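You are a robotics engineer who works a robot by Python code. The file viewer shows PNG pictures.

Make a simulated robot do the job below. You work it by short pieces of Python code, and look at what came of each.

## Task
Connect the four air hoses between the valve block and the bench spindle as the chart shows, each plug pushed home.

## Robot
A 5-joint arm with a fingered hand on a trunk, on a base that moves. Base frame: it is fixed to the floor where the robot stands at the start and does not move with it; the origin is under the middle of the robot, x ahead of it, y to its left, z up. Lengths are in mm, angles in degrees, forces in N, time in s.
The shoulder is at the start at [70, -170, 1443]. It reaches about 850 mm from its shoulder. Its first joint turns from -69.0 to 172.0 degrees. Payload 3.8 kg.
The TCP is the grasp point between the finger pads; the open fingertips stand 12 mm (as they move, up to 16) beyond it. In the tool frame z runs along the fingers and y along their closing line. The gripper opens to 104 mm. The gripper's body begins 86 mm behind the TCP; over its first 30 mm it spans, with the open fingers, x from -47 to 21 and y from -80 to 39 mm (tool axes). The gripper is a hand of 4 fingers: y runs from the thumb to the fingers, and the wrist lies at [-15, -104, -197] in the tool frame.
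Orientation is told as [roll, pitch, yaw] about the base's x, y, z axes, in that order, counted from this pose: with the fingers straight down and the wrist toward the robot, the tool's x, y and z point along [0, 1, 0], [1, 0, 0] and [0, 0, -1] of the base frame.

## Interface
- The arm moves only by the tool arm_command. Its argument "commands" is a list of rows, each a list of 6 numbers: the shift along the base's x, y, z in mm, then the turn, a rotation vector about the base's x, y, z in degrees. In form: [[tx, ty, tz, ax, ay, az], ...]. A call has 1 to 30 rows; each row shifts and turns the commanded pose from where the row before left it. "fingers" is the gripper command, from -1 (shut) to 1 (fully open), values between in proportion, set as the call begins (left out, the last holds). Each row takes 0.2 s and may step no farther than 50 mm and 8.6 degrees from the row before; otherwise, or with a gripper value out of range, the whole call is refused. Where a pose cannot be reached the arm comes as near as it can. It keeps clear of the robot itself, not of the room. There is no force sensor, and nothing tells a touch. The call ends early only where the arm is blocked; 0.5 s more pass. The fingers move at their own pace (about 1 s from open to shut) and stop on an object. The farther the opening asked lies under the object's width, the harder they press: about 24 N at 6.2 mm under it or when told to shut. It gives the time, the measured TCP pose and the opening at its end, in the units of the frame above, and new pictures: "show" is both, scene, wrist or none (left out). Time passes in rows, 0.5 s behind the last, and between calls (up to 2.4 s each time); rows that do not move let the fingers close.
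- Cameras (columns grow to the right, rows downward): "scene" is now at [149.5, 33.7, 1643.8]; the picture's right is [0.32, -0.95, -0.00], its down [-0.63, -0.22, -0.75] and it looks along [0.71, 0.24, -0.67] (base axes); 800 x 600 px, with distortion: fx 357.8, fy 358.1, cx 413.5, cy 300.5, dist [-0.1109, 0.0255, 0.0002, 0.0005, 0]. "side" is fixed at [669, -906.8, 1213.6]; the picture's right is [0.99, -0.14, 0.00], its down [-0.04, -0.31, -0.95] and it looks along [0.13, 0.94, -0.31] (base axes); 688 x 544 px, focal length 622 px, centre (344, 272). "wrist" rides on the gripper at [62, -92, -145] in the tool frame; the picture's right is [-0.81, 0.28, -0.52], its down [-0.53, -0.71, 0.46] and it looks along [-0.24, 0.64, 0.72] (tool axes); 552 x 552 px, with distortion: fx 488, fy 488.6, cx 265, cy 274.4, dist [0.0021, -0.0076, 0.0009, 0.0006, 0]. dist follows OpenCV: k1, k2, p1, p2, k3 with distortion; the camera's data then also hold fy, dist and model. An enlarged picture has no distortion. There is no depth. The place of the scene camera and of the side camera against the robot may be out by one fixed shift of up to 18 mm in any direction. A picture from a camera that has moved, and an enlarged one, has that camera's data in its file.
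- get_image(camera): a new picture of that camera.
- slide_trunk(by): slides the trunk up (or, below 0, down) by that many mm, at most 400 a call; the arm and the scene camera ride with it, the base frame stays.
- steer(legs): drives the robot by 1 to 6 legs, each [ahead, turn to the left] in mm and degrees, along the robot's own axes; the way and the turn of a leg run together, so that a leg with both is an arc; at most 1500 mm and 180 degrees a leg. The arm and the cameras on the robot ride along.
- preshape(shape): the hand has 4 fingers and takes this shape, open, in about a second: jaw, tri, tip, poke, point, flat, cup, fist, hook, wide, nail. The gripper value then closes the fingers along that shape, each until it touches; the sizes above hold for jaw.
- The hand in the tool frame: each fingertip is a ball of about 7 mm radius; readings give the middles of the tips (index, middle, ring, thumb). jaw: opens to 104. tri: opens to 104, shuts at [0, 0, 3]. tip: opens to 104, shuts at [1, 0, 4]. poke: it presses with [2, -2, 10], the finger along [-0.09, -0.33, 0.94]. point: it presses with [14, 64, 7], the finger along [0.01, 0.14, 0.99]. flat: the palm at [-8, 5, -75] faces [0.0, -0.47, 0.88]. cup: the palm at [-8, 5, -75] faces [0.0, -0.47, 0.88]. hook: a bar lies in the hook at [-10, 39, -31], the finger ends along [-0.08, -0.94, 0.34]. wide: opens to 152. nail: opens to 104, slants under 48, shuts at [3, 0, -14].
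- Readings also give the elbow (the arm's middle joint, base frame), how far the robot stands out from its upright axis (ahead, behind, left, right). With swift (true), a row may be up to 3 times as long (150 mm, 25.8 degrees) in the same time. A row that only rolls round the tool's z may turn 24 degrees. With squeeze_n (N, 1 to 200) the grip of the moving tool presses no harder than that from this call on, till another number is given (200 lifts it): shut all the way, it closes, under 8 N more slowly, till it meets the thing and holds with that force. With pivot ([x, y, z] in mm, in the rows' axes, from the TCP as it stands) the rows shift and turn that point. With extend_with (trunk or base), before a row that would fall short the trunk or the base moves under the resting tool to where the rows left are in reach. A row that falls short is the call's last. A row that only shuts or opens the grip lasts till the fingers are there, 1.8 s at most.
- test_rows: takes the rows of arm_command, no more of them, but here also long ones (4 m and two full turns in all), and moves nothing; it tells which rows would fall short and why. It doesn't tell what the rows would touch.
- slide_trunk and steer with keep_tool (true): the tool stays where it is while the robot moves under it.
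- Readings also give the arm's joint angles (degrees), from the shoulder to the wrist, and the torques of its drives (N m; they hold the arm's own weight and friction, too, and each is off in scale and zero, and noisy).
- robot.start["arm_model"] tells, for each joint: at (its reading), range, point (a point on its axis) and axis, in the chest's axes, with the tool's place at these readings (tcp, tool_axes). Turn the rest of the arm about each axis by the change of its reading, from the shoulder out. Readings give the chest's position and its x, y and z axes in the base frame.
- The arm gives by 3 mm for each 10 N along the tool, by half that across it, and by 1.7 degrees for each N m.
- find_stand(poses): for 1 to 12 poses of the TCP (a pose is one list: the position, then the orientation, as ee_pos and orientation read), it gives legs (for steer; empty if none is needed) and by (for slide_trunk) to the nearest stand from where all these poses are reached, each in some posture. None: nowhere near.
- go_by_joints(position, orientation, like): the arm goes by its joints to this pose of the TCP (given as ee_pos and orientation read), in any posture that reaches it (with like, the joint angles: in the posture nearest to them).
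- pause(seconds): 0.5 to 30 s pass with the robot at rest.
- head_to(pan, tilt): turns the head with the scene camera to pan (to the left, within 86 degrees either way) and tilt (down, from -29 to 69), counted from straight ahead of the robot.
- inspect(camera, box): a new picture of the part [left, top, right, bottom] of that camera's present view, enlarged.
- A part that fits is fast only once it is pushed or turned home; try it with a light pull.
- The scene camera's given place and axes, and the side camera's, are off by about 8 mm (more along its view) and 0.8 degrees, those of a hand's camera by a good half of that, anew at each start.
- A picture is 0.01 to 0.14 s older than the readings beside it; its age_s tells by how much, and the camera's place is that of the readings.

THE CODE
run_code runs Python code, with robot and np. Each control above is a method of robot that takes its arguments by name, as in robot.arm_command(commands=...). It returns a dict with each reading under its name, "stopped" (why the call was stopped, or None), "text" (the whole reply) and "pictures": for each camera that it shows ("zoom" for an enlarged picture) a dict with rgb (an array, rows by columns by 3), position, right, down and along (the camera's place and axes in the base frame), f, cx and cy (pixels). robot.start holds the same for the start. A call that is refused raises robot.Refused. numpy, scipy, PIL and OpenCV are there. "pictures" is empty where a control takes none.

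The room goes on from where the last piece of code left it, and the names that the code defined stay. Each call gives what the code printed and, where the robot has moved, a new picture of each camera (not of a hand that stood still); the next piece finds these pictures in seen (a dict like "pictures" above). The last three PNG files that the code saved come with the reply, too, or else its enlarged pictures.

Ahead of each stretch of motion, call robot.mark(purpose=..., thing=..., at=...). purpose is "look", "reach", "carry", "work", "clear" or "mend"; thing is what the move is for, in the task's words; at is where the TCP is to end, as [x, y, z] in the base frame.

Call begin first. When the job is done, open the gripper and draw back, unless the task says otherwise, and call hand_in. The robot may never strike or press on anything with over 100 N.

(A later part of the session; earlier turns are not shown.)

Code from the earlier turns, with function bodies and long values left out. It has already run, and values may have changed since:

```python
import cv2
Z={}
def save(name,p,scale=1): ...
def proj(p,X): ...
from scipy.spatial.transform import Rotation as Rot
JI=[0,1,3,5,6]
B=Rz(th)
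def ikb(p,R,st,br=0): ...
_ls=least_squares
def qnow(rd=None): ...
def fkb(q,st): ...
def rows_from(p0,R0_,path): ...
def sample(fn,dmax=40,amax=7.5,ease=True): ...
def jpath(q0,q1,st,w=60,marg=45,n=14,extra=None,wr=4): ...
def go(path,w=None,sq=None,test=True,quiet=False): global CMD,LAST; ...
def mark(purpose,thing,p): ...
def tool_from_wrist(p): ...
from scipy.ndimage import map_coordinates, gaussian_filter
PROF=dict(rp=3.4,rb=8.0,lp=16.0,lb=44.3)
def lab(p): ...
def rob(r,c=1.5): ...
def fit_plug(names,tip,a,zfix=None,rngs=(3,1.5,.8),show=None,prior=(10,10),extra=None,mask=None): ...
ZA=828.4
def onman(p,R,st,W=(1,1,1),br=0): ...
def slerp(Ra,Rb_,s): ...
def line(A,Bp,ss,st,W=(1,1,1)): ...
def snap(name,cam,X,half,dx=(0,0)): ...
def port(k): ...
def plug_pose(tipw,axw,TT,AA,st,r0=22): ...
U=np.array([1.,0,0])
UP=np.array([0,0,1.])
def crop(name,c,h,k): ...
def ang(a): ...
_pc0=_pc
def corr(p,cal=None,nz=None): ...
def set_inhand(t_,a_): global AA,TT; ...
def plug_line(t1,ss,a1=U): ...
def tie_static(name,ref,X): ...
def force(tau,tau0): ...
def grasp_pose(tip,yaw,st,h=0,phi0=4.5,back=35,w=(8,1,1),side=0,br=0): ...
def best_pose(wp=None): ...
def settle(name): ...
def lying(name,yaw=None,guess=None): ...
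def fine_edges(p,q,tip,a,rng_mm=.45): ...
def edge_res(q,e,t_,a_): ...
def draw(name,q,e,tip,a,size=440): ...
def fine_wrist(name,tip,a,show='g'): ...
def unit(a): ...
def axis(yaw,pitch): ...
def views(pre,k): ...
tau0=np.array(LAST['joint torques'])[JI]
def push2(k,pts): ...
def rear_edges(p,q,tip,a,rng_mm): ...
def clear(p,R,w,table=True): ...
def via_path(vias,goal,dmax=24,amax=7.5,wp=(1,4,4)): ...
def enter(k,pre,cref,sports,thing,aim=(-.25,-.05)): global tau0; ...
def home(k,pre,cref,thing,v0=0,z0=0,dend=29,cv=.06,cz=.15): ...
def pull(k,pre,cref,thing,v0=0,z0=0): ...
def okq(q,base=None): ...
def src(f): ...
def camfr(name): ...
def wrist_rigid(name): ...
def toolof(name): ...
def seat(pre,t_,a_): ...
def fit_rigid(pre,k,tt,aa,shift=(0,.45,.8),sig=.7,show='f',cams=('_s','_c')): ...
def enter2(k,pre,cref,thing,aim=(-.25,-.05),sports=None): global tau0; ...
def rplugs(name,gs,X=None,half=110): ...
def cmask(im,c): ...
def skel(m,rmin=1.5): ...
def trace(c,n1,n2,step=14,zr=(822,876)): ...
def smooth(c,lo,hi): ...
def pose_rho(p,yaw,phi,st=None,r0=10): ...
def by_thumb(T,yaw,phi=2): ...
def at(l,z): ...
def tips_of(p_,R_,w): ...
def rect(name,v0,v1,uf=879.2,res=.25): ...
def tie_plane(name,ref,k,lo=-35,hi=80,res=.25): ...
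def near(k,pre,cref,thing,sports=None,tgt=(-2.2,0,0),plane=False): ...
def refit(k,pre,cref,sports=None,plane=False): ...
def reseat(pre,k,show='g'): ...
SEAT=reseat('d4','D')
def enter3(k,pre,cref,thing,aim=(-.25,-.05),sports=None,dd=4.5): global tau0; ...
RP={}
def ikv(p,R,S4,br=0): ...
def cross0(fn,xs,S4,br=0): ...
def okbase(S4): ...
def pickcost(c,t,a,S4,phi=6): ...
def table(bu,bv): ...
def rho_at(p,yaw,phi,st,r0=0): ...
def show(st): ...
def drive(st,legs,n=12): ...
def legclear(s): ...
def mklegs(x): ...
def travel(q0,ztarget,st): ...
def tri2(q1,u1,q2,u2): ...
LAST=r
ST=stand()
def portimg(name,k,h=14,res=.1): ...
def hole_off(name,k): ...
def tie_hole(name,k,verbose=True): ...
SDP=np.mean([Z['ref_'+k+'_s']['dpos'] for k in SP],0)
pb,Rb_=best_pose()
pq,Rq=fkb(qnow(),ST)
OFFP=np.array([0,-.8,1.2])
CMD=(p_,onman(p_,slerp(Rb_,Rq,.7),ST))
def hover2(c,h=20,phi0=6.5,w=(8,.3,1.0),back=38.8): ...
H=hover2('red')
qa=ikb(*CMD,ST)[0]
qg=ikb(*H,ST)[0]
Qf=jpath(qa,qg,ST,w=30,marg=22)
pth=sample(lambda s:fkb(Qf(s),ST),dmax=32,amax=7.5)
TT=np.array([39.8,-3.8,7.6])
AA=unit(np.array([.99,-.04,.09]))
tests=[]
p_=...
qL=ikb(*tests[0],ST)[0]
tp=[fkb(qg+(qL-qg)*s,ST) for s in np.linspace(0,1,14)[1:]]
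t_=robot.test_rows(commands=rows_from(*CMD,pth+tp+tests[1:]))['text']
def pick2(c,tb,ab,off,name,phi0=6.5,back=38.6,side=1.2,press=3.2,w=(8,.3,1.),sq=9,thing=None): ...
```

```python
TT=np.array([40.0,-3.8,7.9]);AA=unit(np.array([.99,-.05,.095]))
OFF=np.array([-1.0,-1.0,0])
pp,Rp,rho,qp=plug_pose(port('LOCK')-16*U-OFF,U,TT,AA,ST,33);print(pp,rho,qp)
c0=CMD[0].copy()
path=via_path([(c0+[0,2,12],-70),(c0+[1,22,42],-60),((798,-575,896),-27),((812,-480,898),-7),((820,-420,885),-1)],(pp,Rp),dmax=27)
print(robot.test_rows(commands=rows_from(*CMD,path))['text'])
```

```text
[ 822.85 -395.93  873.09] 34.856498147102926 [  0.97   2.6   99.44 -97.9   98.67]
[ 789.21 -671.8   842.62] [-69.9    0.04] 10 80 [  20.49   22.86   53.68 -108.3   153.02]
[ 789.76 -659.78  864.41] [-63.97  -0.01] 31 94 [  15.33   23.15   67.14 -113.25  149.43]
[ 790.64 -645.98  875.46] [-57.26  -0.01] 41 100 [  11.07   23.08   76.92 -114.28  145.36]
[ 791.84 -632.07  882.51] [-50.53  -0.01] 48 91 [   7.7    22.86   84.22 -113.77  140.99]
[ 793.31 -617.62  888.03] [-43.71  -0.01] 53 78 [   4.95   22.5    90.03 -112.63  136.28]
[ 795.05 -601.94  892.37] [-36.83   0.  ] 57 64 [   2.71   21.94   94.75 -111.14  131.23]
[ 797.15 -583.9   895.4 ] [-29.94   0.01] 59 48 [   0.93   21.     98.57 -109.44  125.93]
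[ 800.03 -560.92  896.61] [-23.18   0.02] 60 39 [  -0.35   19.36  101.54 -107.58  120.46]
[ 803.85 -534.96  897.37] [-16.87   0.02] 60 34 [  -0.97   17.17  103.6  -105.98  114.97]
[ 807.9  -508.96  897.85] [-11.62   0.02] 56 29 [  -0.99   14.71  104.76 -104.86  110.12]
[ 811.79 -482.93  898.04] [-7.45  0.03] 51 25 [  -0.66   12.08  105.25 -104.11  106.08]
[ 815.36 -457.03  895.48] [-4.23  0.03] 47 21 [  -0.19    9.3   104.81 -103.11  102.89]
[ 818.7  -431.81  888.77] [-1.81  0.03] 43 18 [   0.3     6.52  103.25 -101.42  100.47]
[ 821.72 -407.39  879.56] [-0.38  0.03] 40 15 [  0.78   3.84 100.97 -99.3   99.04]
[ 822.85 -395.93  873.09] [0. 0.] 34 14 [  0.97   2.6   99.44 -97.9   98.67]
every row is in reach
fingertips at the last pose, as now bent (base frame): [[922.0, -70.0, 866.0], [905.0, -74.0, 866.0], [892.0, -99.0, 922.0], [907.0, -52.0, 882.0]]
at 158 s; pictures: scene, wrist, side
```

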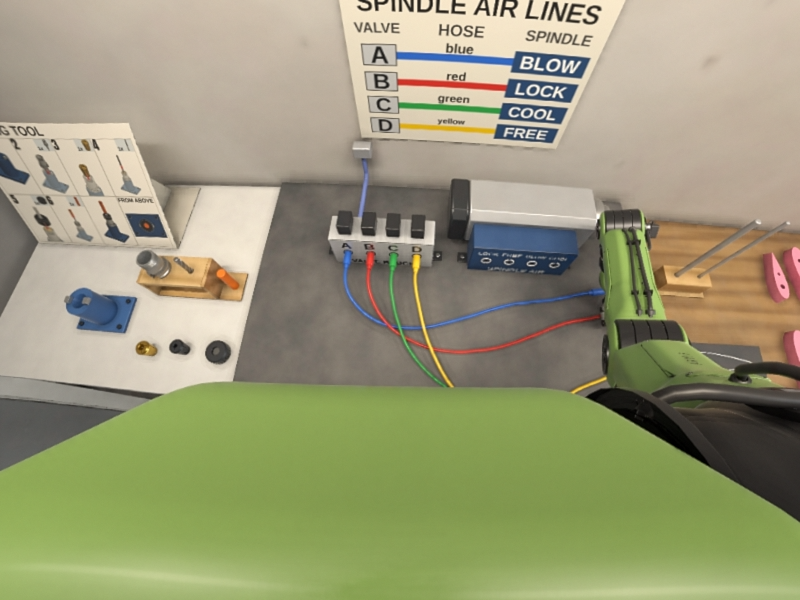

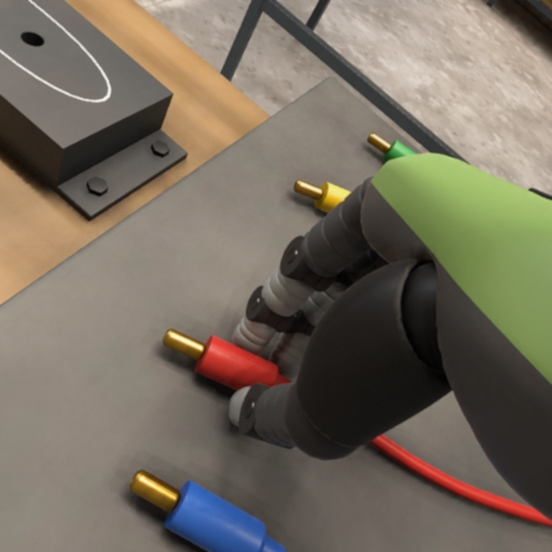

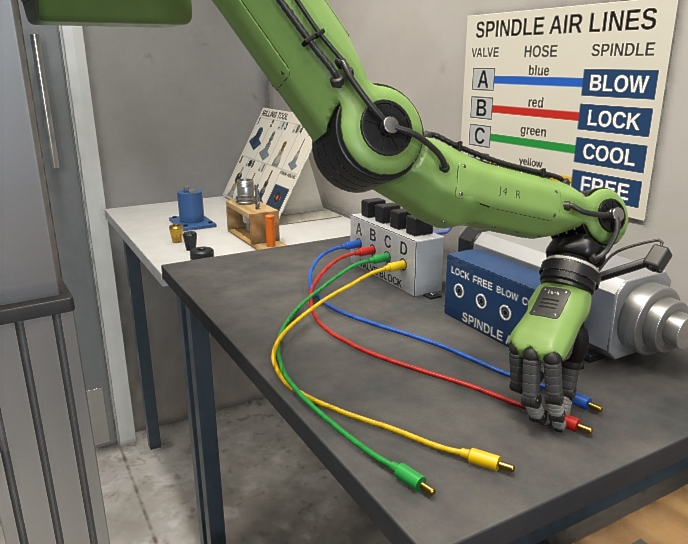

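```python
path=via_path([(c0+[0,2,11],-70),(c0+[1,22,33],-60),((798,-575,888),-27),((812,-480,892),-7),((820,-420,883),-1)],(pp,Rp),dmax=27)
WSH=(-1.2,0,-.4)
def ties(pre,k):
    Z[pre+'_s']['dpos']=SDP.copy()
    try: tie_static(pre+'_c','ref_'+k+'_c',port(k))
    except Exception as e: print('no static tie',e);Z[pre+'_c']['dpos']=Z['ref_'+k+'_c']['dpos'].copy()
    settle(pre+'_w');Z[pre+'_w']['dpos0']=Z[pre+'_w']['dpos'].copy()
def first(pre,k):
    global SEAT
    ties(pre,k);p,R=tool_from_wrist(Z[pre+'_wrist']);p=np.array(Z[pre+'_w']['rd']['ee_pos'])+Z[pre+'_w']['dpos0']
    t_,a_,inf=fit_plug([pre+'_w'],p+R@TT,R@AA,rngs=(3,1.5,.8),prior=(1.5,4))
    Z[pre+'_w6']['dpos']=Z[pre+'_w']['dpos0'].copy();t_,a_=fine_wrist(pre+'_w6',t_,a_);SEAT=(R.T@(t_-p),R.T@a_);print('seat',SEAT,'at x=0',SEAT[0]-SEAT[1]*SEAT[0][0]/SEAT[1][0])
    return fit_rigid(pre,k,*SEAT,shift=WSH,sig=1.2)
def again(pre,k):
    global SEAT
    ties(pre,k);SEAT=reseat(pre,k);print('seat',SEAT);return fit_rigid(pre,k,*SEAT,shift=WSH,sig=.9)
mark('carry','red hose plug to port LOCK',pp)
go(path)
views('L1','LOCK');tr,ar=first('L1','LOCK')
```

```text
[ 789.21 -671.44  842.34] [-69.74   0.03] 9 80 [  20.36   22.84   53.89 -108.25  152.95]
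[ 789.85 -658.29  858.3 ] [-63.25  -0.02] 25 95 [  14.91   22.88   66.86 -111.79  149.18]
[ 790.73 -644.68  866.86] [-56.66  -0.02] 33 100 [  10.72   22.72   76.   -112.28  145.2 ]
[ 791.93 -630.95  873.56] [-50.01  -0.01] 39 90 [   7.37   22.49   83.11 -111.73  140.86]
[ 793.38 -616.67  879.13] [-43.27  -0.01] 44 77 [   4.64   22.15   88.83 -110.63  136.15]
[ 795.12 -601.15  883.73] [-36.47   0.  ] 48 63 [   2.43   21.6    93.5  -109.23  131.12]
[ 797.24 -583.14  887.2 ] [-29.66   0.01] 51 47 [   0.69   20.68   97.32 -107.66  125.84]
[ 800.13 -560.21  889.16] [-22.99   0.02] 52 39 [  -0.56   19.07  100.35 -105.99  120.39]
[ 803.91 -534.6   890.65] [-16.79   0.02] 53 34 [  -1.14   16.95  102.48 -104.59  114.96]
[ 807.9  -508.97  891.63] [-11.62   0.02] 54 29 [  -1.15   14.57  103.69 -103.59  110.16]
[ 811.74 -483.3   892.04] [-7.5   0.03] 51 25 [  -0.82   12.    104.21 -102.91  106.17]
[ 815.28 -457.66  890.42] [-4.3   0.03] 47 21 [  -0.33    9.29  103.93 -102.1   102.98]
[ 818.64 -432.34  885.84] [-1.85  0.03] 43 18 [   0.22    6.55  102.74 -100.84  100.52]
[ 821.69 -407.63  878.69] [-0.39  0.03] 39 15 [  0.76   3.86 100.82 -99.13  99.06]
[ 822.85 -395.93  873.09] [0. 0.] 34 14 [  0.97   2.6   99.44 -97.9   98.67]
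t 161.1 pos [ 824.73 -397.15  874.3 ] err [ 1.89 -1.22  1.21] rot err [ 0.06 -0.02 -0.1 ] w 6.0
  tips [[9.5, 8.0, 3.8], [-9.7, 9.1, 3.5], [-24.9, -4.5, -65.0], [-0.9, -15.3, 3.5]] q [  1.1   2.6  99.7 -98.3  98.6] tau [ 7.27  1.21  6.21 -0.03 -0.05] st [ 396.13 -258.22    3.1  1410.2 ]
  static L1_c 34 of 37 [-1.52  0.11 -0.58]
  fine n 35 med 0.079 sd [0.13 0.07 0.6  0.12 0.25]
seat (array([39.04, -6.62,  9.64]), array([ 0.99, -0.09,  0.1 ])) at x=0 [ 0.   -2.93  5.83]
  by the hand [-15.36   3.63   0.55] [2.17 1.34]
  rigid fit   [-14.52   3.63   1.06] [3.68 1.38] x [ 0.89 -1.05  0.48 -1.51  0.04] n [9, 41] sd [0.13 0.08 0.18 0.19 0.29]
at 161 s; pictures: scene, wrist, side, g.png, f.png
```

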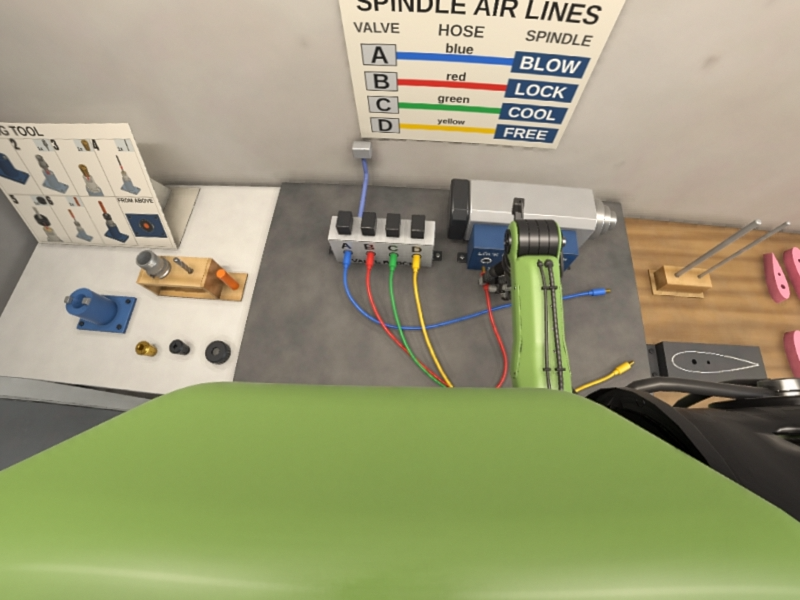

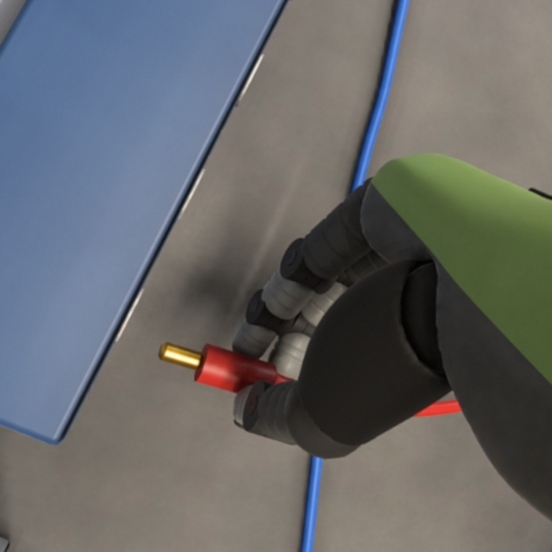

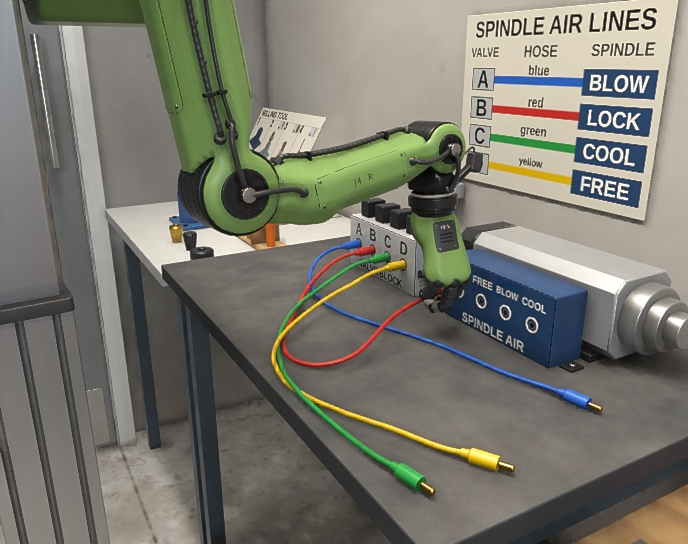

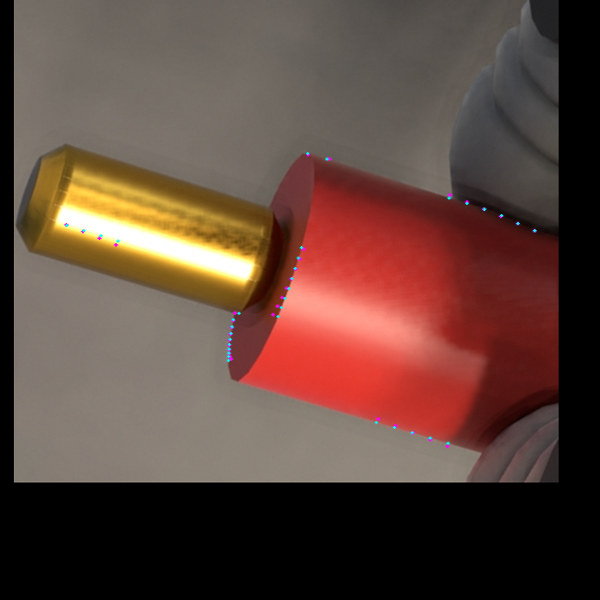

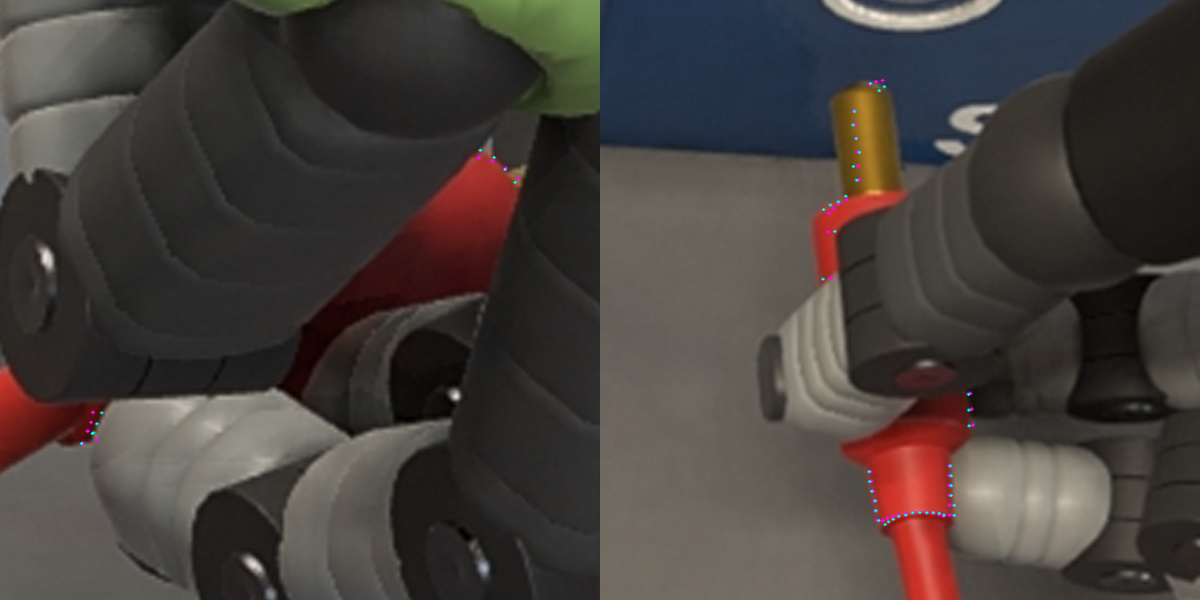

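```python
def first(pre,k):
    global SEAT
    ties(pre,k);p,R=tool_from_wrist(Z[pre+'_wrist']);p=np.array(Z[pre+'_w']['rd']['ee_pos'])+Z[pre+'_w']['dpos0'];Z[pre+'_w6']['dpos']=Z[pre+'_w']['dpos0'].copy();best=None
    for dy in(0,-.07,-.14,.07):
      for dz in(0,-.08):
        a0=unit(AA+[0,dy,dz]);t0=TT+(a0-AA)*36
        try:
            t_,a_,inf=fit_plug([pre+'_w'],p+R@t0,R@a0,rngs=(3,1.5,.8),prior=(1.5,4));t_,a_=fine_wrist(pre+'_w6',t_,a_,show=None)
        except Exception: continue
        q=corr(Z[pre+'_w6']);e=fine_edges(Z[pre+'_w6'],q,t_,a_,.3);n=(np.abs(edge_res(q,e,t_,a_))<.06).sum() if e else 0
        if best is None or n>best[0]: best=(n,t_,a_)
        if n>75: break
      if best and best[0]>75: break
    t_,a_=fine_wrist(pre+'_w6',*best[1:]);SEAT=(R.T@(t_-p),R.T@a_);print('seat',SEAT,'at x=0',SEAT[0]-SEAT[1]*SEAT[0][0]/SEAT[1][0])
    return fit_rigid(pre,k,*SEAT,shift=WSH,sig=1.2)
tr,ar=first('L1','LOCK')
```

```text
static L1_c 34 of 37 [-1.52  0.11 -0.58]
  fine n 35 med 0.079 sd [0.13 0.07 0.6  0.12 0.25]
  fine n 32 med 0.072 sd [0.13 0.07 0.64 0.14 0.27]
  fine n 100 med 0.011 sd [0.05 0.02 0.25 0.06 0.12]
  fine n 100 med 0.012 sd [0.05 0.02 0.25 0.06 0.12]
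seat (array([38.96, -9.29,  9.84]), array([ 0.98, -0.18,  0.12])) at x=0 [ 0.   -2.24  4.92]
  by the hand [-15.28   5.94   1.9 ] [7.03 2.76]
  rigid fit   [-14.99   6.48   1.61] [7.1  1.88] x [ 0.27  0.48  0.32 -0.07 -0.88] n [8, 50] sd [0.11 0.06 0.19 0.15 0.29]
at 161 s; pictures: g.png, f.png
```

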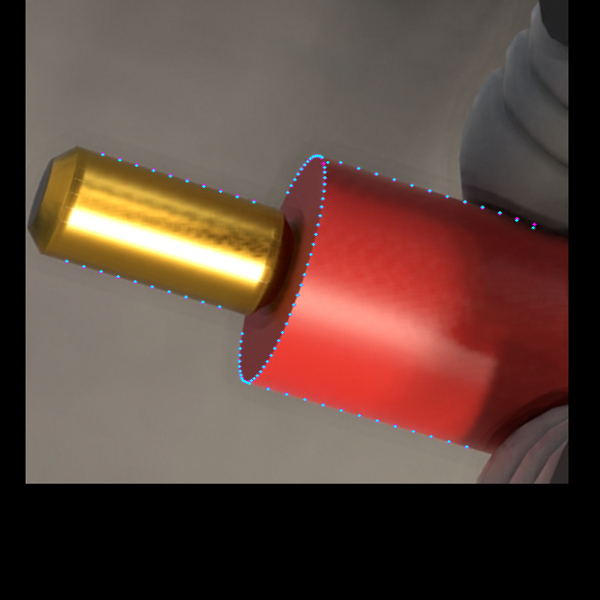

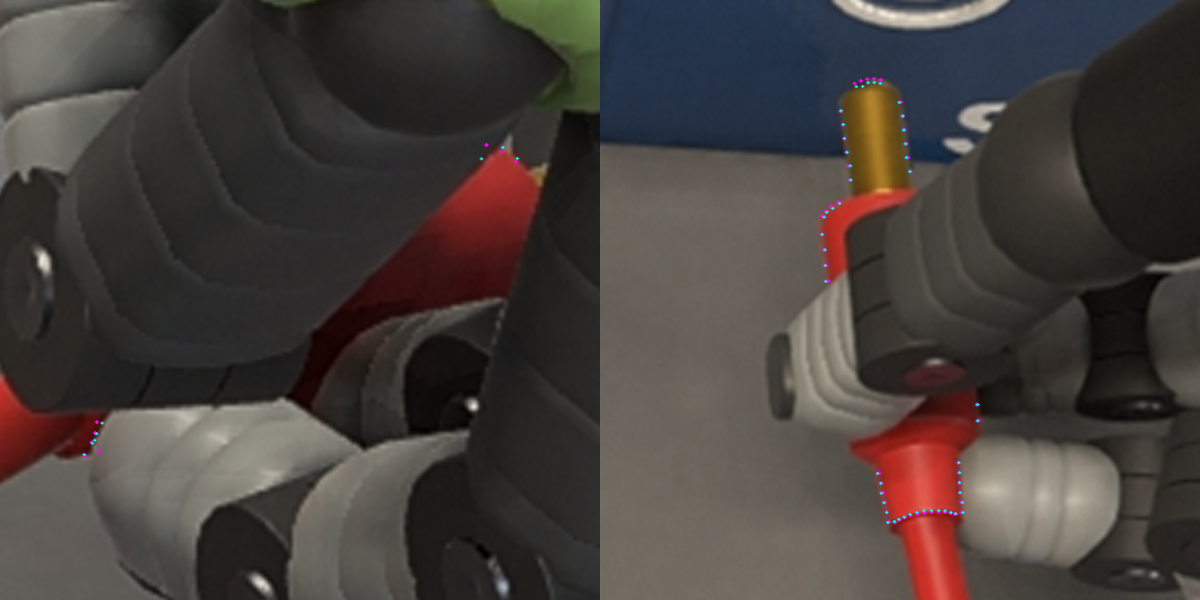

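```python
def overlay(name,t_,a_,k=None,c=None,h=110,kk=3):
    q=corr(Z[name]);c=proj(q,t_-25*a_)[0] if c is None else c;im=crop(name,c,h,kk);t=np.linspace(0,2*np.pi,36,endpoint=False);b1=unit(np.cross(a_,UP));b2=np.cross(b1,a_)
    for s,r_ in((1,3.5),(16,7.35),(44.4,7.35),(54.4,4.0)):
        for u in proj(q,t_-s*a_+np.outer(np.cos(t),b1)*r_+np.outer(np.sin(t),b2)*r_): cv2.circle(im,tuple(np.round((u-c+h)*kk*8).astype(int)),7,(255,255,0),-1,cv2.LINE_AA,3)
    return im
save('d',overlay('L1_s',tr,ar,h=150,kk=3))
snap('L1_wb','wrist',port('LOCK')+[-8,0,0],30)
print(PROF)
```

```text
{'rp': 3.45, 'rb': 7.35, 'lp': 16.0, 'lb': 44.3, 'rr0': 4.5, 'rr1': 4.0, 'lr0': 46.4, 'lr1': 54.4}
at 161 s; pictures: d.png
```

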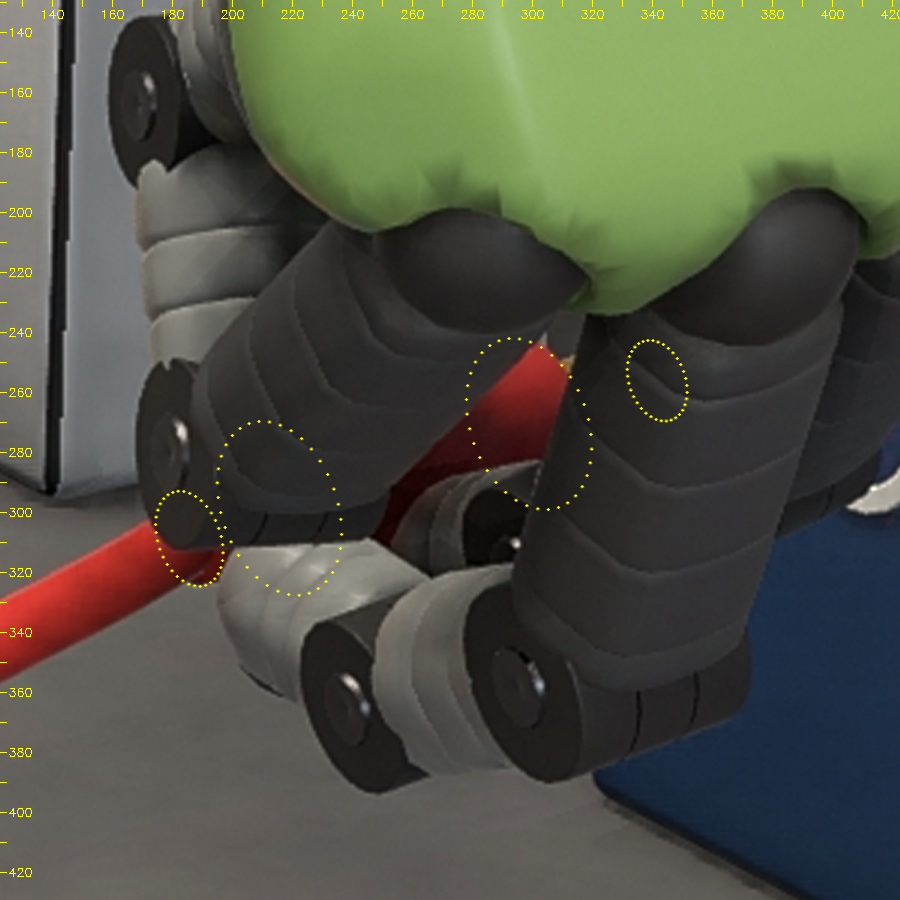

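```python
def contour2(q,tip,a):
    _,e1,e2=_pc0(q,tip,a);pts=[]   # e1: across the view, e2: toward the camera
    for sg in(1,-1):
        pts+=[(s,sg*3.45,0,0,sg) for s in np.arange(2.5,14.1,1.3)]+[(s,sg*7.35,0,0,sg) for s in np.arange(17,43.6,1.3)]+[(s,sg*(4.5-.5*(s-46.4)/8),0,0,sg) for s in np.arange(48,54.1,.75)]
    back=(q['position']-tip)@a<0   # camera behind the plug's front
    for t in np.radians(np.arange(-84,85,7)):
        pts.append((16,7.35*np.sin(t),(1 if back else -1)*7.35*np.cos(t),1,1))
    for t in np.radians([-84,-74,-64,64,74,84]):
        pts.append((54.4,4*np.sin(t),(-1 if back else 1)*4*np.cos(t),1,-1));pts.append((44.3,7.35*np.sin(t),(-1 if back else 1)*7.35*np.cos(t),1,-1))
    return np.array(pts,float),e1,e2
def edges2(p,q,tip,a,rg):
    P,e1,e2=contour2(q,tip,a);X=tip-P[:,:1]*a+P[:,1:2]*e1+P[:,2:3]*e2;uv=proj(q,X);L=lab(p);out=[]
    if 'gxy' not in p: 
        Ls=gaussian_filter(L.astype(np.float32),(.8,.8,0));p['gxy']=(np.gradient(Ls,axis=1),np.gradient(Ls,axis=0))
    for i,(x,u) in enumerate(zip(X,uv)):
        if P[i,3]==0: tg=a;ot=e1*P[i,4]
        else: rad=P[i,1]*e1+P[i,2]*e2;tg=unit(np.cross(a,rad));ot=a*P[i,4]+unit(rad)*.3
        tt=proj(q,x+tg*.1)[0]-u;n=np.array([tt[1],-tt[0]])/np.linalg.norm(tt)
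        if n@(proj(q,x+ot)[0]-u)<0: n=-n
        sc_=q['f']/((x-q['position'])@q['along']);r_=rg*sc_;ts=np.arange(-r_-2.5,r_+2.6,.25);pp=u+ts[:,None]*n
        if pp.min()<2 or pp[:,0].max()>L.shape[1]-3 or pp[:,1].max()>L.shape[0]-3: continue
        v=np.stack([map_coordinates(L[...,k],[pp[:,1],pp[:,0]],order=1) for k in range(3)],1);g=np.linalg.norm(np.gradient(v,axis=0),axis=1);best=None
        for j in range(9,len(ts)-9):
            if g[j]>=g[j-1] and g[j]>g[j+1] and np.hypot(v[j-8,1],v[j-8,2]-3)>14 and np.linalg.norm(v[j-8,1:]-v[j+8,1:])>10:
                dv=v[j+8]-v[j-8];G=np.array([sum(dv[k]*map_coordinates(gg[...,k],[[pp[j,1]],[pp[j,0]]],order=1)[0] for k in range(3)) for gg in p['gxy']])
                if unit(G)@n>np.cos(np.radians(22)):
                    s_=np.linalg.norm(dv)
                    if best is None or s_>best[0]: best=(s_,j)
        if best:
            j=best[1];w=g[j-4:j+5]**2;out.append((P[i],n,(pp[j-4:j+5]*w[:,None]).sum(0)/w.sum(),sc_))
    return out
def fit_rigid(pre,k,tt,aa,shift=(0,0,0),sig=.9,show='f',cams=('_s','_c'),sa=.22):
    p,R=tool_from_wrist(Z[pre+'_wrist']);p=np.array(Z[pre+'_w']['rd']['ee_pos'])+Z[pre+'_w']['dpos0']+B@np.array(shift)
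    t0=p+R@tt;a0=R@aa;b1=unit(np.cross(a0,UP));b2=np.cross(b1,a0);ns=[pre+o for o in cams];qs=[corr(Z[n]) for n in ns]
    print('  by the hand',B.T@t0-port(k),ang(B.T@a0))
    def mk(x):
        a=unit(a0+np.radians(x[3])*b1+np.radians(x[4])*b2);return t0+B@x[:3]+(a-a0)*40,a
    x=np.zeros(5)
    for rg in(2,1.2,.8,.5,.4):
        t1,a1=mk(x);E=[edges2(Z[n],q,t1,a1,rg)+(rear_edges(Z[n],q,t1,a1,rg) if n[-1]=='c' else []) for n,q in zip(ns,qs)]
        s=_ls(lambda y:np.r_[np.concatenate([rob(edge_res(q,e,*mk(y-1))/max(.45*rg,.3)) for q,e in zip(qs,E) if e]),(y[:3]-1)/sig,(y[3:]-1)/sa],x+1);x=s.x-1
    t1,a1=mk(x)
    if show: save(show,np.hstack([draw(n,q,e,t1,a1,600) for n,q,e in zip(ns,qs,E) if e]))
    print('  rigid fit  ',B.T@t1-port(k),ang(B.T@a1),'x',x,'n',[len(e) for e in E],'med',[round(float(np.median(np.abs(edge_res(q,e,t1,a1)))),2) for q,e in zip(qs,E) if e],'sd',np.sqrt(np.diag(np.linalg.inv(s.jac.T@s.jac))))
    return t1,a1
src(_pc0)
tr,ar=fit_rigid('L1','LOCK',*SEAT,shift=WSH,sig=1.2)
```

```text
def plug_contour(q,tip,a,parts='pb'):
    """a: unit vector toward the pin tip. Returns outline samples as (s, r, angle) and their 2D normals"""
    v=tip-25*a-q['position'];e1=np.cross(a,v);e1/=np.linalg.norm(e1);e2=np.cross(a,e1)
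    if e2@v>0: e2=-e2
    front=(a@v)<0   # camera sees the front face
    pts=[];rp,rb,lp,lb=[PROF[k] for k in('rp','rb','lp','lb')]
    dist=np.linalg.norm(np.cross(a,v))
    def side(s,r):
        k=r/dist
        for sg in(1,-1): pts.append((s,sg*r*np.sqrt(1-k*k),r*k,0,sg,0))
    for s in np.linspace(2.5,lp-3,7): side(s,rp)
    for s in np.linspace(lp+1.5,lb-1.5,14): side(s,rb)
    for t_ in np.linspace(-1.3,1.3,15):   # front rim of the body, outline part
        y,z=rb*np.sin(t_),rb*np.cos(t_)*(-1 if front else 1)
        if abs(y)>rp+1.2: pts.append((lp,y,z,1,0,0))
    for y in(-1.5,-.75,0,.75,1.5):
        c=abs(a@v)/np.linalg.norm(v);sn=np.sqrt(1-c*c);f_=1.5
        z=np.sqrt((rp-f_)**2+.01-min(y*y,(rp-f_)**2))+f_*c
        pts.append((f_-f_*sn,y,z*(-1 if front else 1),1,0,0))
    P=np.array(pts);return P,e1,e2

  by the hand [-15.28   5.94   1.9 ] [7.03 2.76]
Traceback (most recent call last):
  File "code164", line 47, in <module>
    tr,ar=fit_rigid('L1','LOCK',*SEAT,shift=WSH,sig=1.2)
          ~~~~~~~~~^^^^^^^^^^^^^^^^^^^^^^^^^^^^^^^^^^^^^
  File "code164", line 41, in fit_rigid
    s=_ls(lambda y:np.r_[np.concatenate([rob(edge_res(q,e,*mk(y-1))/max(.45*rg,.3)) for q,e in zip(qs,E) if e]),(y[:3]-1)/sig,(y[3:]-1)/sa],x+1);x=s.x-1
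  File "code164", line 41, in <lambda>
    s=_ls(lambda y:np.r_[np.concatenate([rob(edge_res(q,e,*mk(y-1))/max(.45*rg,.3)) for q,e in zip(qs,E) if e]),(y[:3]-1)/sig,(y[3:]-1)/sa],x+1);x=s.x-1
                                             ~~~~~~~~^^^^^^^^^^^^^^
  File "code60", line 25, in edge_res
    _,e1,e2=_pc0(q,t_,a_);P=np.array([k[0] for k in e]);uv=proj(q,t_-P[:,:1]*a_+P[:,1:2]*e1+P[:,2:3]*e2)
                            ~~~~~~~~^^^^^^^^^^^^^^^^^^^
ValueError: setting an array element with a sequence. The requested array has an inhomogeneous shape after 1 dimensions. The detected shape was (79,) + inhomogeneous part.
at 161 s; pictures: none, as the robot has not moved
```

```python
_c2=contour2
def contour2(q,tip,a):
    P,e1,e2=_c2(q,tip,a);return np.c_[P,np.zeros(len(P))],e1,e2
tr,ar=fit_rigid('L1','LOCK',*SEAT,shift=WSH,sig=1.2)
```

```text
by the hand [-15.28   5.94   1.9 ] [7.03 2.76]
  rigid fit   [-15.08   6.54   2.22] [7.13 2.47] x [ 0.2   0.53  0.53 -0.1  -0.29] n [9, 79] med [0.05, 0.17] sd [0.1  0.05 0.15 0.12 0.2 ]
at 161 s; pictures: f.png
```

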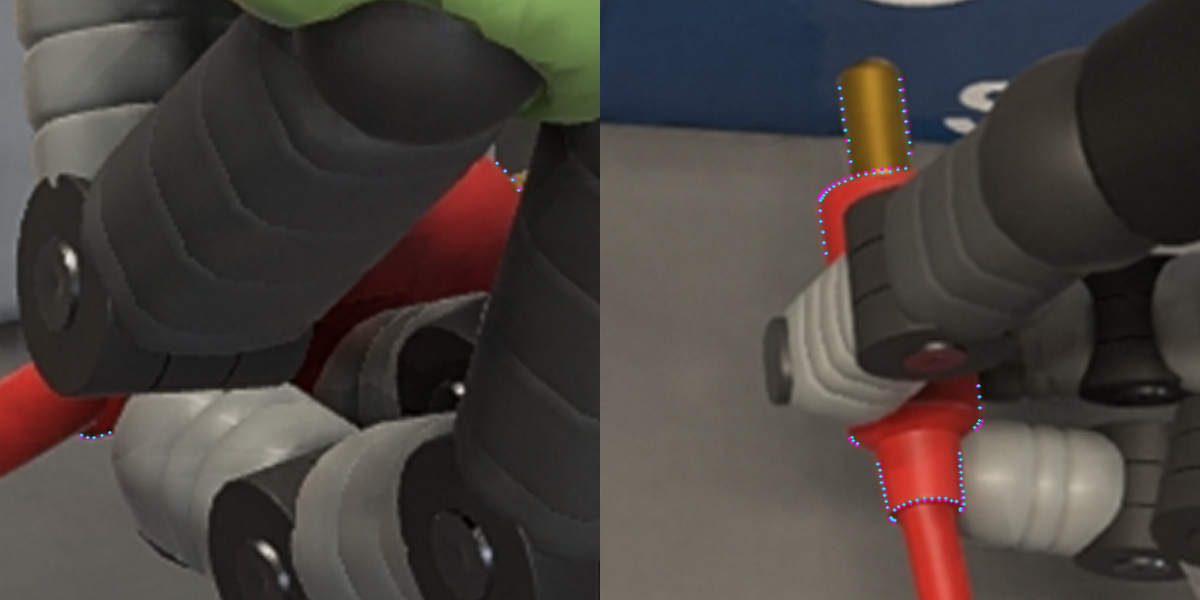

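```python
def close_in(k,pre,thing,tgt=(-2.6,0,0),ss=(.25,.55,.85,1),a1=U):
    set_inhand(tr,ar);pth=plug_line(port(k)+np.array(tgt),list(ss),a1=a1)
    print('clear',[round(clear(*a,10)) for a in pth])
    mark('carry',thing,pth[-1][0]);go(pth);views(pre,k);return again(pre,k)
WSH=(-1.0,.3,-.1)
tr,ar=close_in('LOCK','L2','red hose plug to port LOCK')
```

```text
in hand [39.51 -9.61  9.19] [ 0.98 -0.18  0.13]
rho 35.2 q [   4.08    2.46   95.96 -100.31  105.55]
clear [34, 33, 30, 28]
t 162.6 pos [ 835.67 -397.48  872.9 ] err [ 1.15 -0.12  0.26] rot err [0.09 0.21 0.39] w 6.3
  tips [[9.0, 8.1, 4.3], [-8.4, 9.3, 3.5], [-24.9, -4.5, -65.0], [-0.8, -14.5, 2.7]] q [   4.3    2.4   96.1 -100.7  105.2] tau [ 8.78  1.26  5.68  0.05 -0.06] st [ 396.04 -258.19    3.1  1410.2 ]
  static L2_c 20 of 25 [-1.47  0.06 -0.56]
  reseat n 101 x [-0.34 -0.07  0.02 -0.44 -0.09] med 0.012
seat (array([38.55, -9.5 , 10.04]), array([ 0.97, -0.18,  0.13]))
  by the hand [-3.25  1.13 -0.59] [0.67 0.07]
  rigid fit   [-2.54  1.3   0.13] [0.53 0.19] x [0.7  0.27 0.63 0.14 0.12] n [12, 65] med [0.07, 0.09] sd [0.11 0.05 0.1  0.11 0.19]
at 163 s; pictures: scene, wrist, side, g.png, f.png
```

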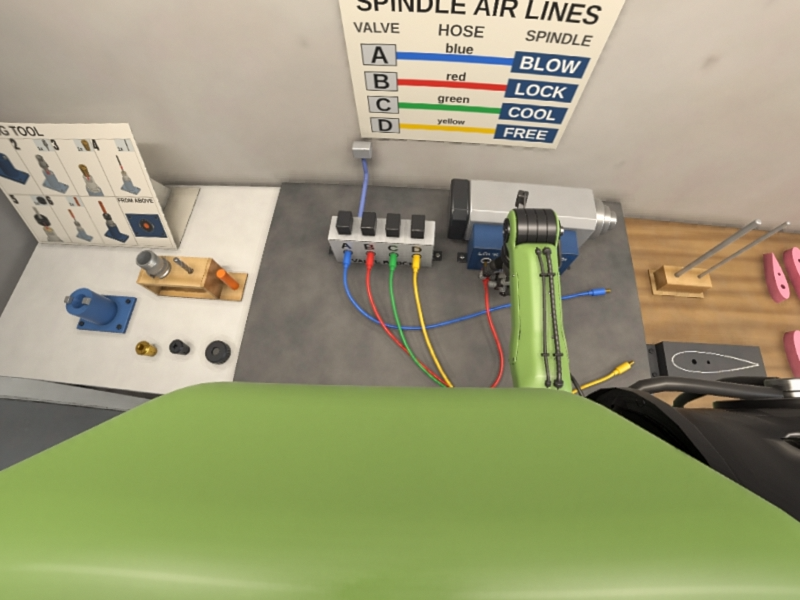

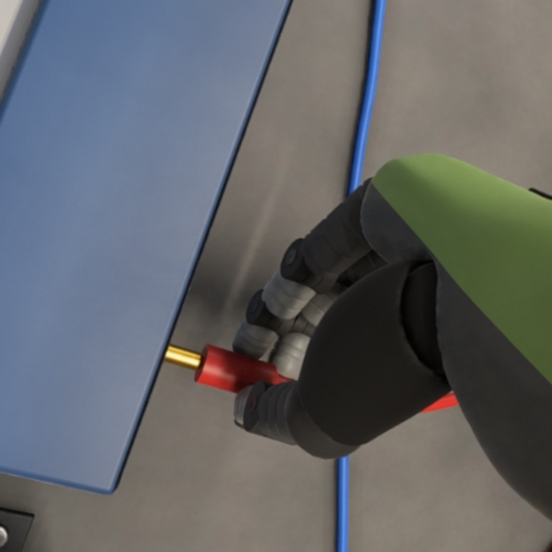

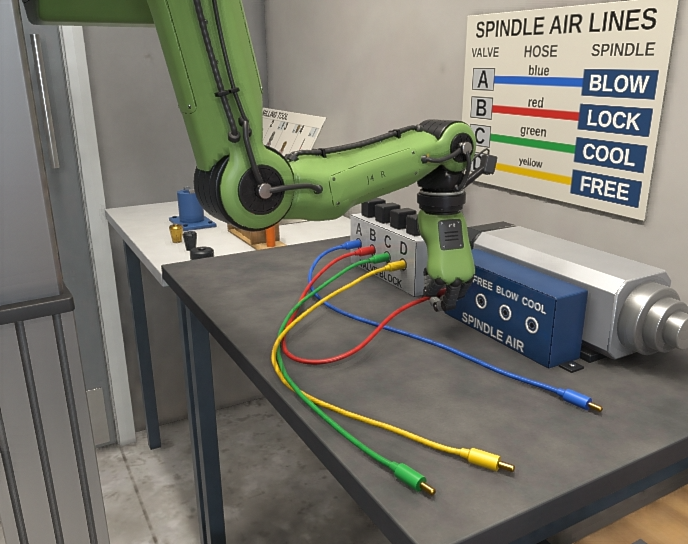

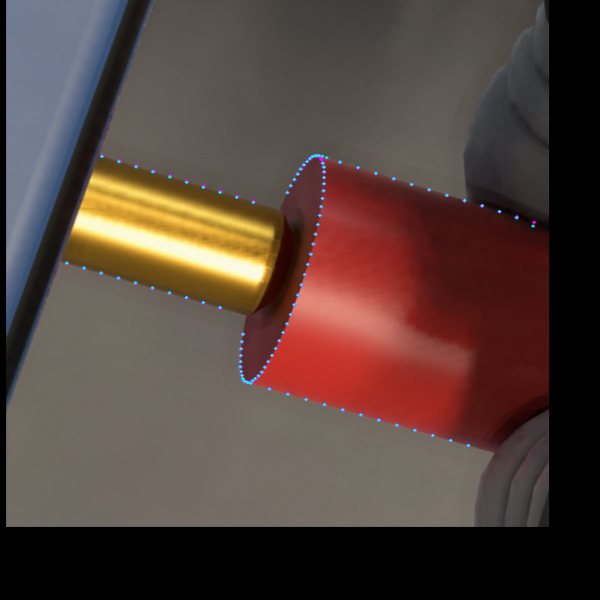

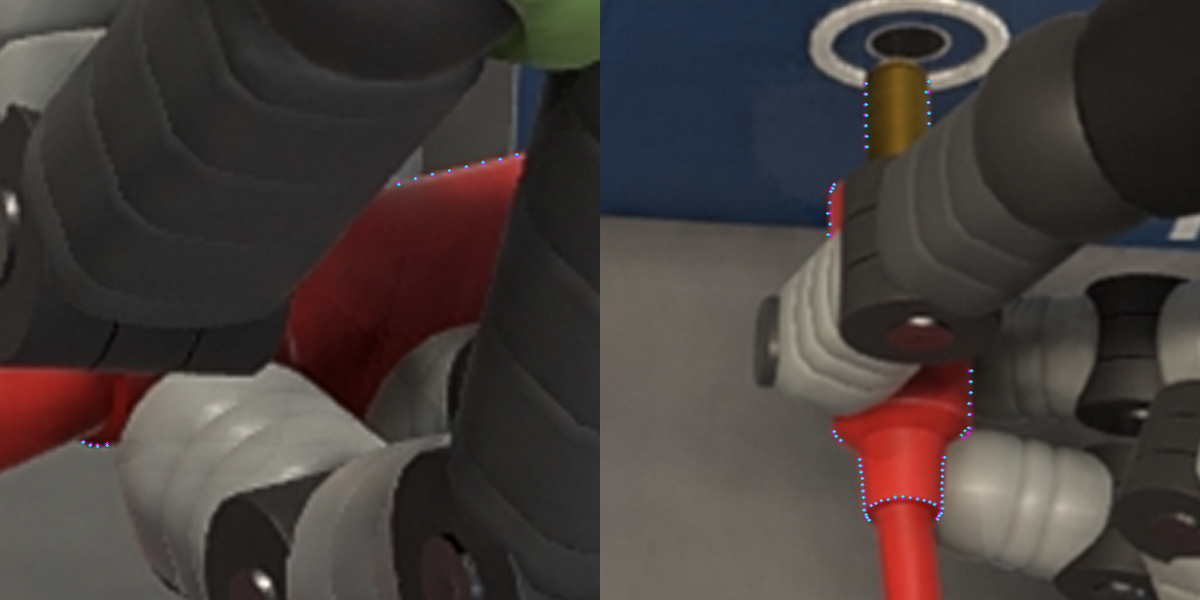

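```python
def enter4(k,pre,thing,aim=(0,0),dd=4.5):
    global tau0
    set_inhand(tr,ar);tau0=np.array(LAST['joint torques'])[JI];d0=(B.T@tr-port(k))[0]
    path=push2(k,[(d0+.3,*aim),(max(d0+.9,-1.3),*aim),(max(d0+1.5,.3),*aim),(2.4,*aim),(dd,*aim)])
    mark('work',thing,path[-1][0]+12*U)
    r=go(path);print('force',force(np.array(LAST['joint torques'])[JI],tau0))
    views(pre,k);return again(pre,k)
t4,a4=enter4('LOCK','L3','red hose plug into port LOCK',aim=(-.05,0))
```

```text
in hand [ 39.28 -10.73   9.81] [ 0.97 -0.19  0.13]
rho 35.1 q [   5.35    2.54   94.46 -100.3   106.  ]
t 164.1 pos [ 841.88 -399.18  872.7 ] err [ 0.36 -0.85  0.04] rot err [ 0.16 -0.07  0.16] w 6.3
  tips [[9.0, 8.1, 4.3], [-8.4, 9.3, 3.5], [-24.9, -4.5, -65.0], [-0.8, -14.5, 2.7]] q [   5.3    2.5   94.9 -100.5  105.9] tau [ 9.31  1.04  5.59  0.07 -0.02] st [ 396.04 -258.19    3.1  1410.2 ]
force [ 1.05  0.44 -0.51]
  static L3_c 19 of 24 [-1.47  0.1  -0.56]
  reseat n 83 x [-0.07  0.02  0.11 -0.23 -0.04] med 0.009
seat (array([38.44, -9.7 , 10.08]), array([ 0.97, -0.18,  0.13]))
  by the hand [ 2.91 -0.34 -0.75] [0.25 0.15]
  rigid fit   [ 4.03 -0.02  0.09] [0.16 0.26] x [1.11 0.38 0.76 0.09 0.11] n [13, 61] med [0.04, 0.06] sd [0.11 0.05 0.1  0.12 0.19]
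at 164 s; pictures: scene, wrist, side, g.png, f.png
```

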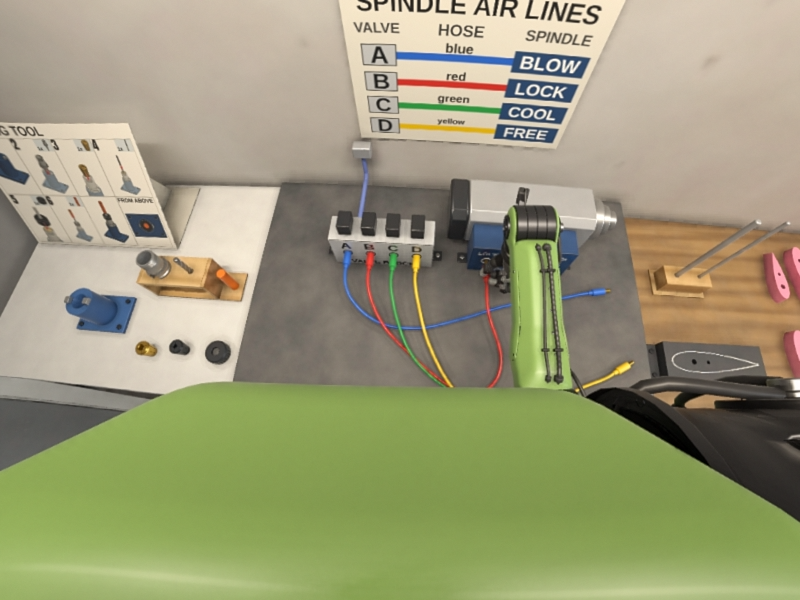

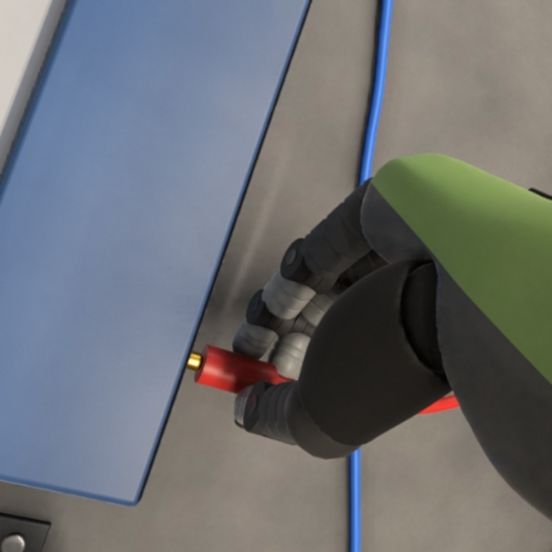

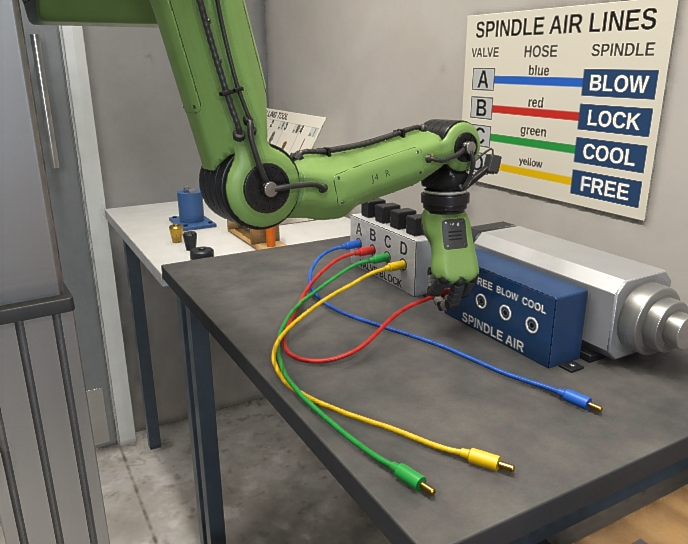

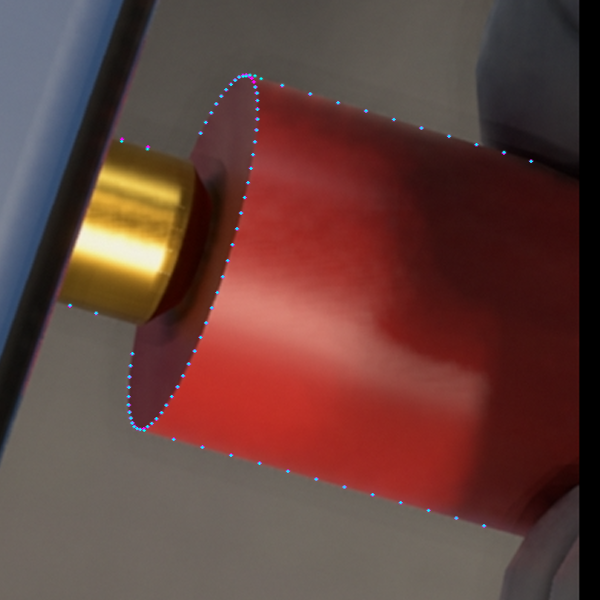

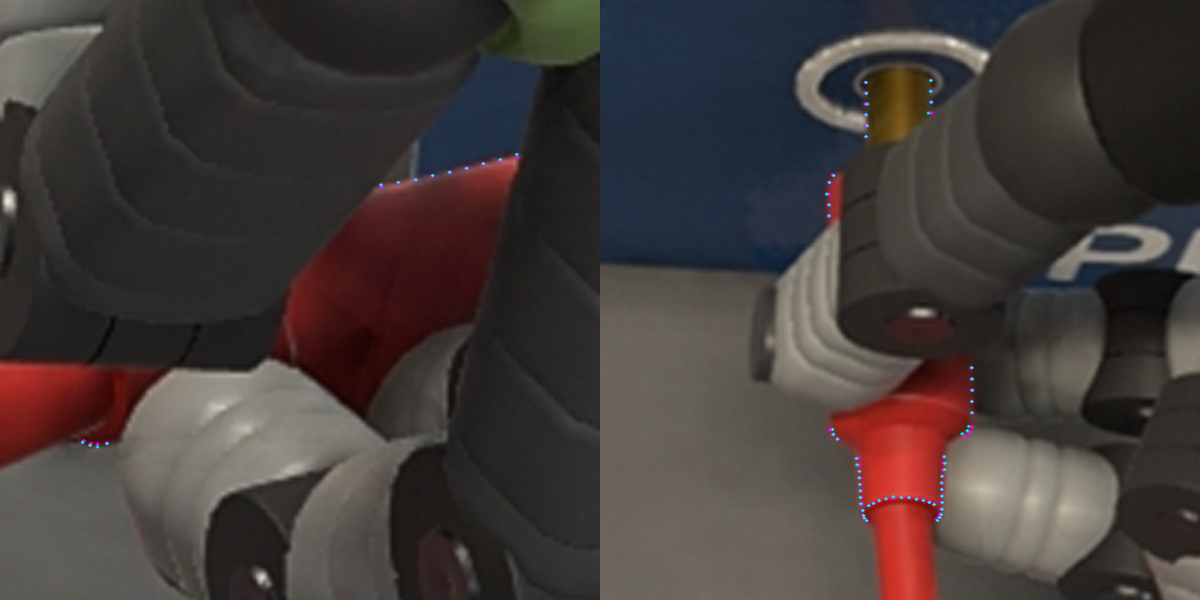

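```python
def fit_seated(pre,k,d0=16,show='f'):
    X=port(k);ns=[pre+'_s',pre+'_c'];qs=[corr(Z[n]) for n in ns];x=np.array([d0,0,0.])
    def mk(x):
        a=axis(x[1],x[2]);return B@(X+5*U+(x[0]-5)*a),B@a
    for rg in(2.5,1.5,.8,.5):
        t_,a_=mk(x);E=[[e for e in edges2(Z[n],q,t_,a_,rg) if e[0][0]>max(17,x[0]+1.5)]+rear_edges(Z[n],q,t_,a_,rg)*(n[-1]=='c' or k in 'ABCD' or pre.startswith('fin')) for n,q in zip(ns,qs)]
        s=_ls(lambda y:np.r_[np.concatenate([rob(edge_res(q,e,*mk(y-1))/max(.3,.4*rg)) for q,e in zip(qs,E) if e]),(y[1:]-1)/2],x+1);x=s.x-1
    if show: save(show,np.hstack([draw(n,q,e,*mk(x),500) for n,q,e in zip(ns,qs,E) if e]))
    print(pre,'depth, yaw, pitch',x,'n',[len(e) for e in E]);return x
def seatview(pre,k):
    X=port(k);snap(pre+'_s','side',X-20*U,40);snap(pre+'_c','scene',X-20*U,40);Z[pre+'_s']['dpos']=SDP.copy();tie_static(pre+'_c','ref_'+k+'_c',X)
def home2(k,pre,thing,v0=0,z0=0,dend=28.5,cv=.03,cz=.14):
    ds=[7,10,13.5,17,20.5,24,26.5,dend];pts=[(d,v0+cv*max(0,d-10),z0+cz*max(0,d-10)) for d in ds]
    path=push2(k,pts);mark('work',thing,push2(k,[(16,0,0)])[0][0])
    r=go(path,sq=22,w=0);print('force',force(np.array(LAST['joint torques'])[JI],tau0))
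    seatview(pre,k);return fit_seated(pre,k,15.8)
def pull2(k,pre,thing,v0=0,z0=0):
    path=push2(k,[(24,v0+.3,z0+1.8),(19,v0,z0+.6),(15,v0-.1,z0),(13,v0-.15,z0-.2)])
    mark('work','light pull on '+thing,path[-1][0]+3*U)
    r=go(path,sq=14,w=0);print('force',force(np.array(LAST['joint torques'])[JI],tau0))
    seatview(pre,k);return fit_seated(pre,k,16.2)
home2('LOCK','L4','red hose plug into port LOCK')
```

```text
rho 35.2 q [  9.46   2.52  89.81 -99.75 105.82]
rho 35.2 q [  7.3    2.55  92.05 -99.83 105.91]
t 166.2 pos [ 858.03 -399.95  876.3 ] err [-7.5  -2.22  1.06] rot err [-0.01  0.72  0.07] w 3.4
  tips [[8.8, 7.4, 5.2], [-10.2, 11.0, 5.2], [-25.0, -6.1, -59.3], [-5.4, -12.2, 3.0]] q [   8.9    2.5   90.6 -100.9  105.6] tau [18.34 -1.02  8.25  3.72  0.33] st [ 392.57 -259.62    3.09 1409.6 ]
force [19.03  4.95 -3.  ]
  static L4_c 18 of 26 [-1.63  0.04 -0.62]
L4 depth, yaw, pitch [14.82 -0.42  2.68] n [11, 31]
at 166 s; pictures: scene, wrist, side, f.png
```

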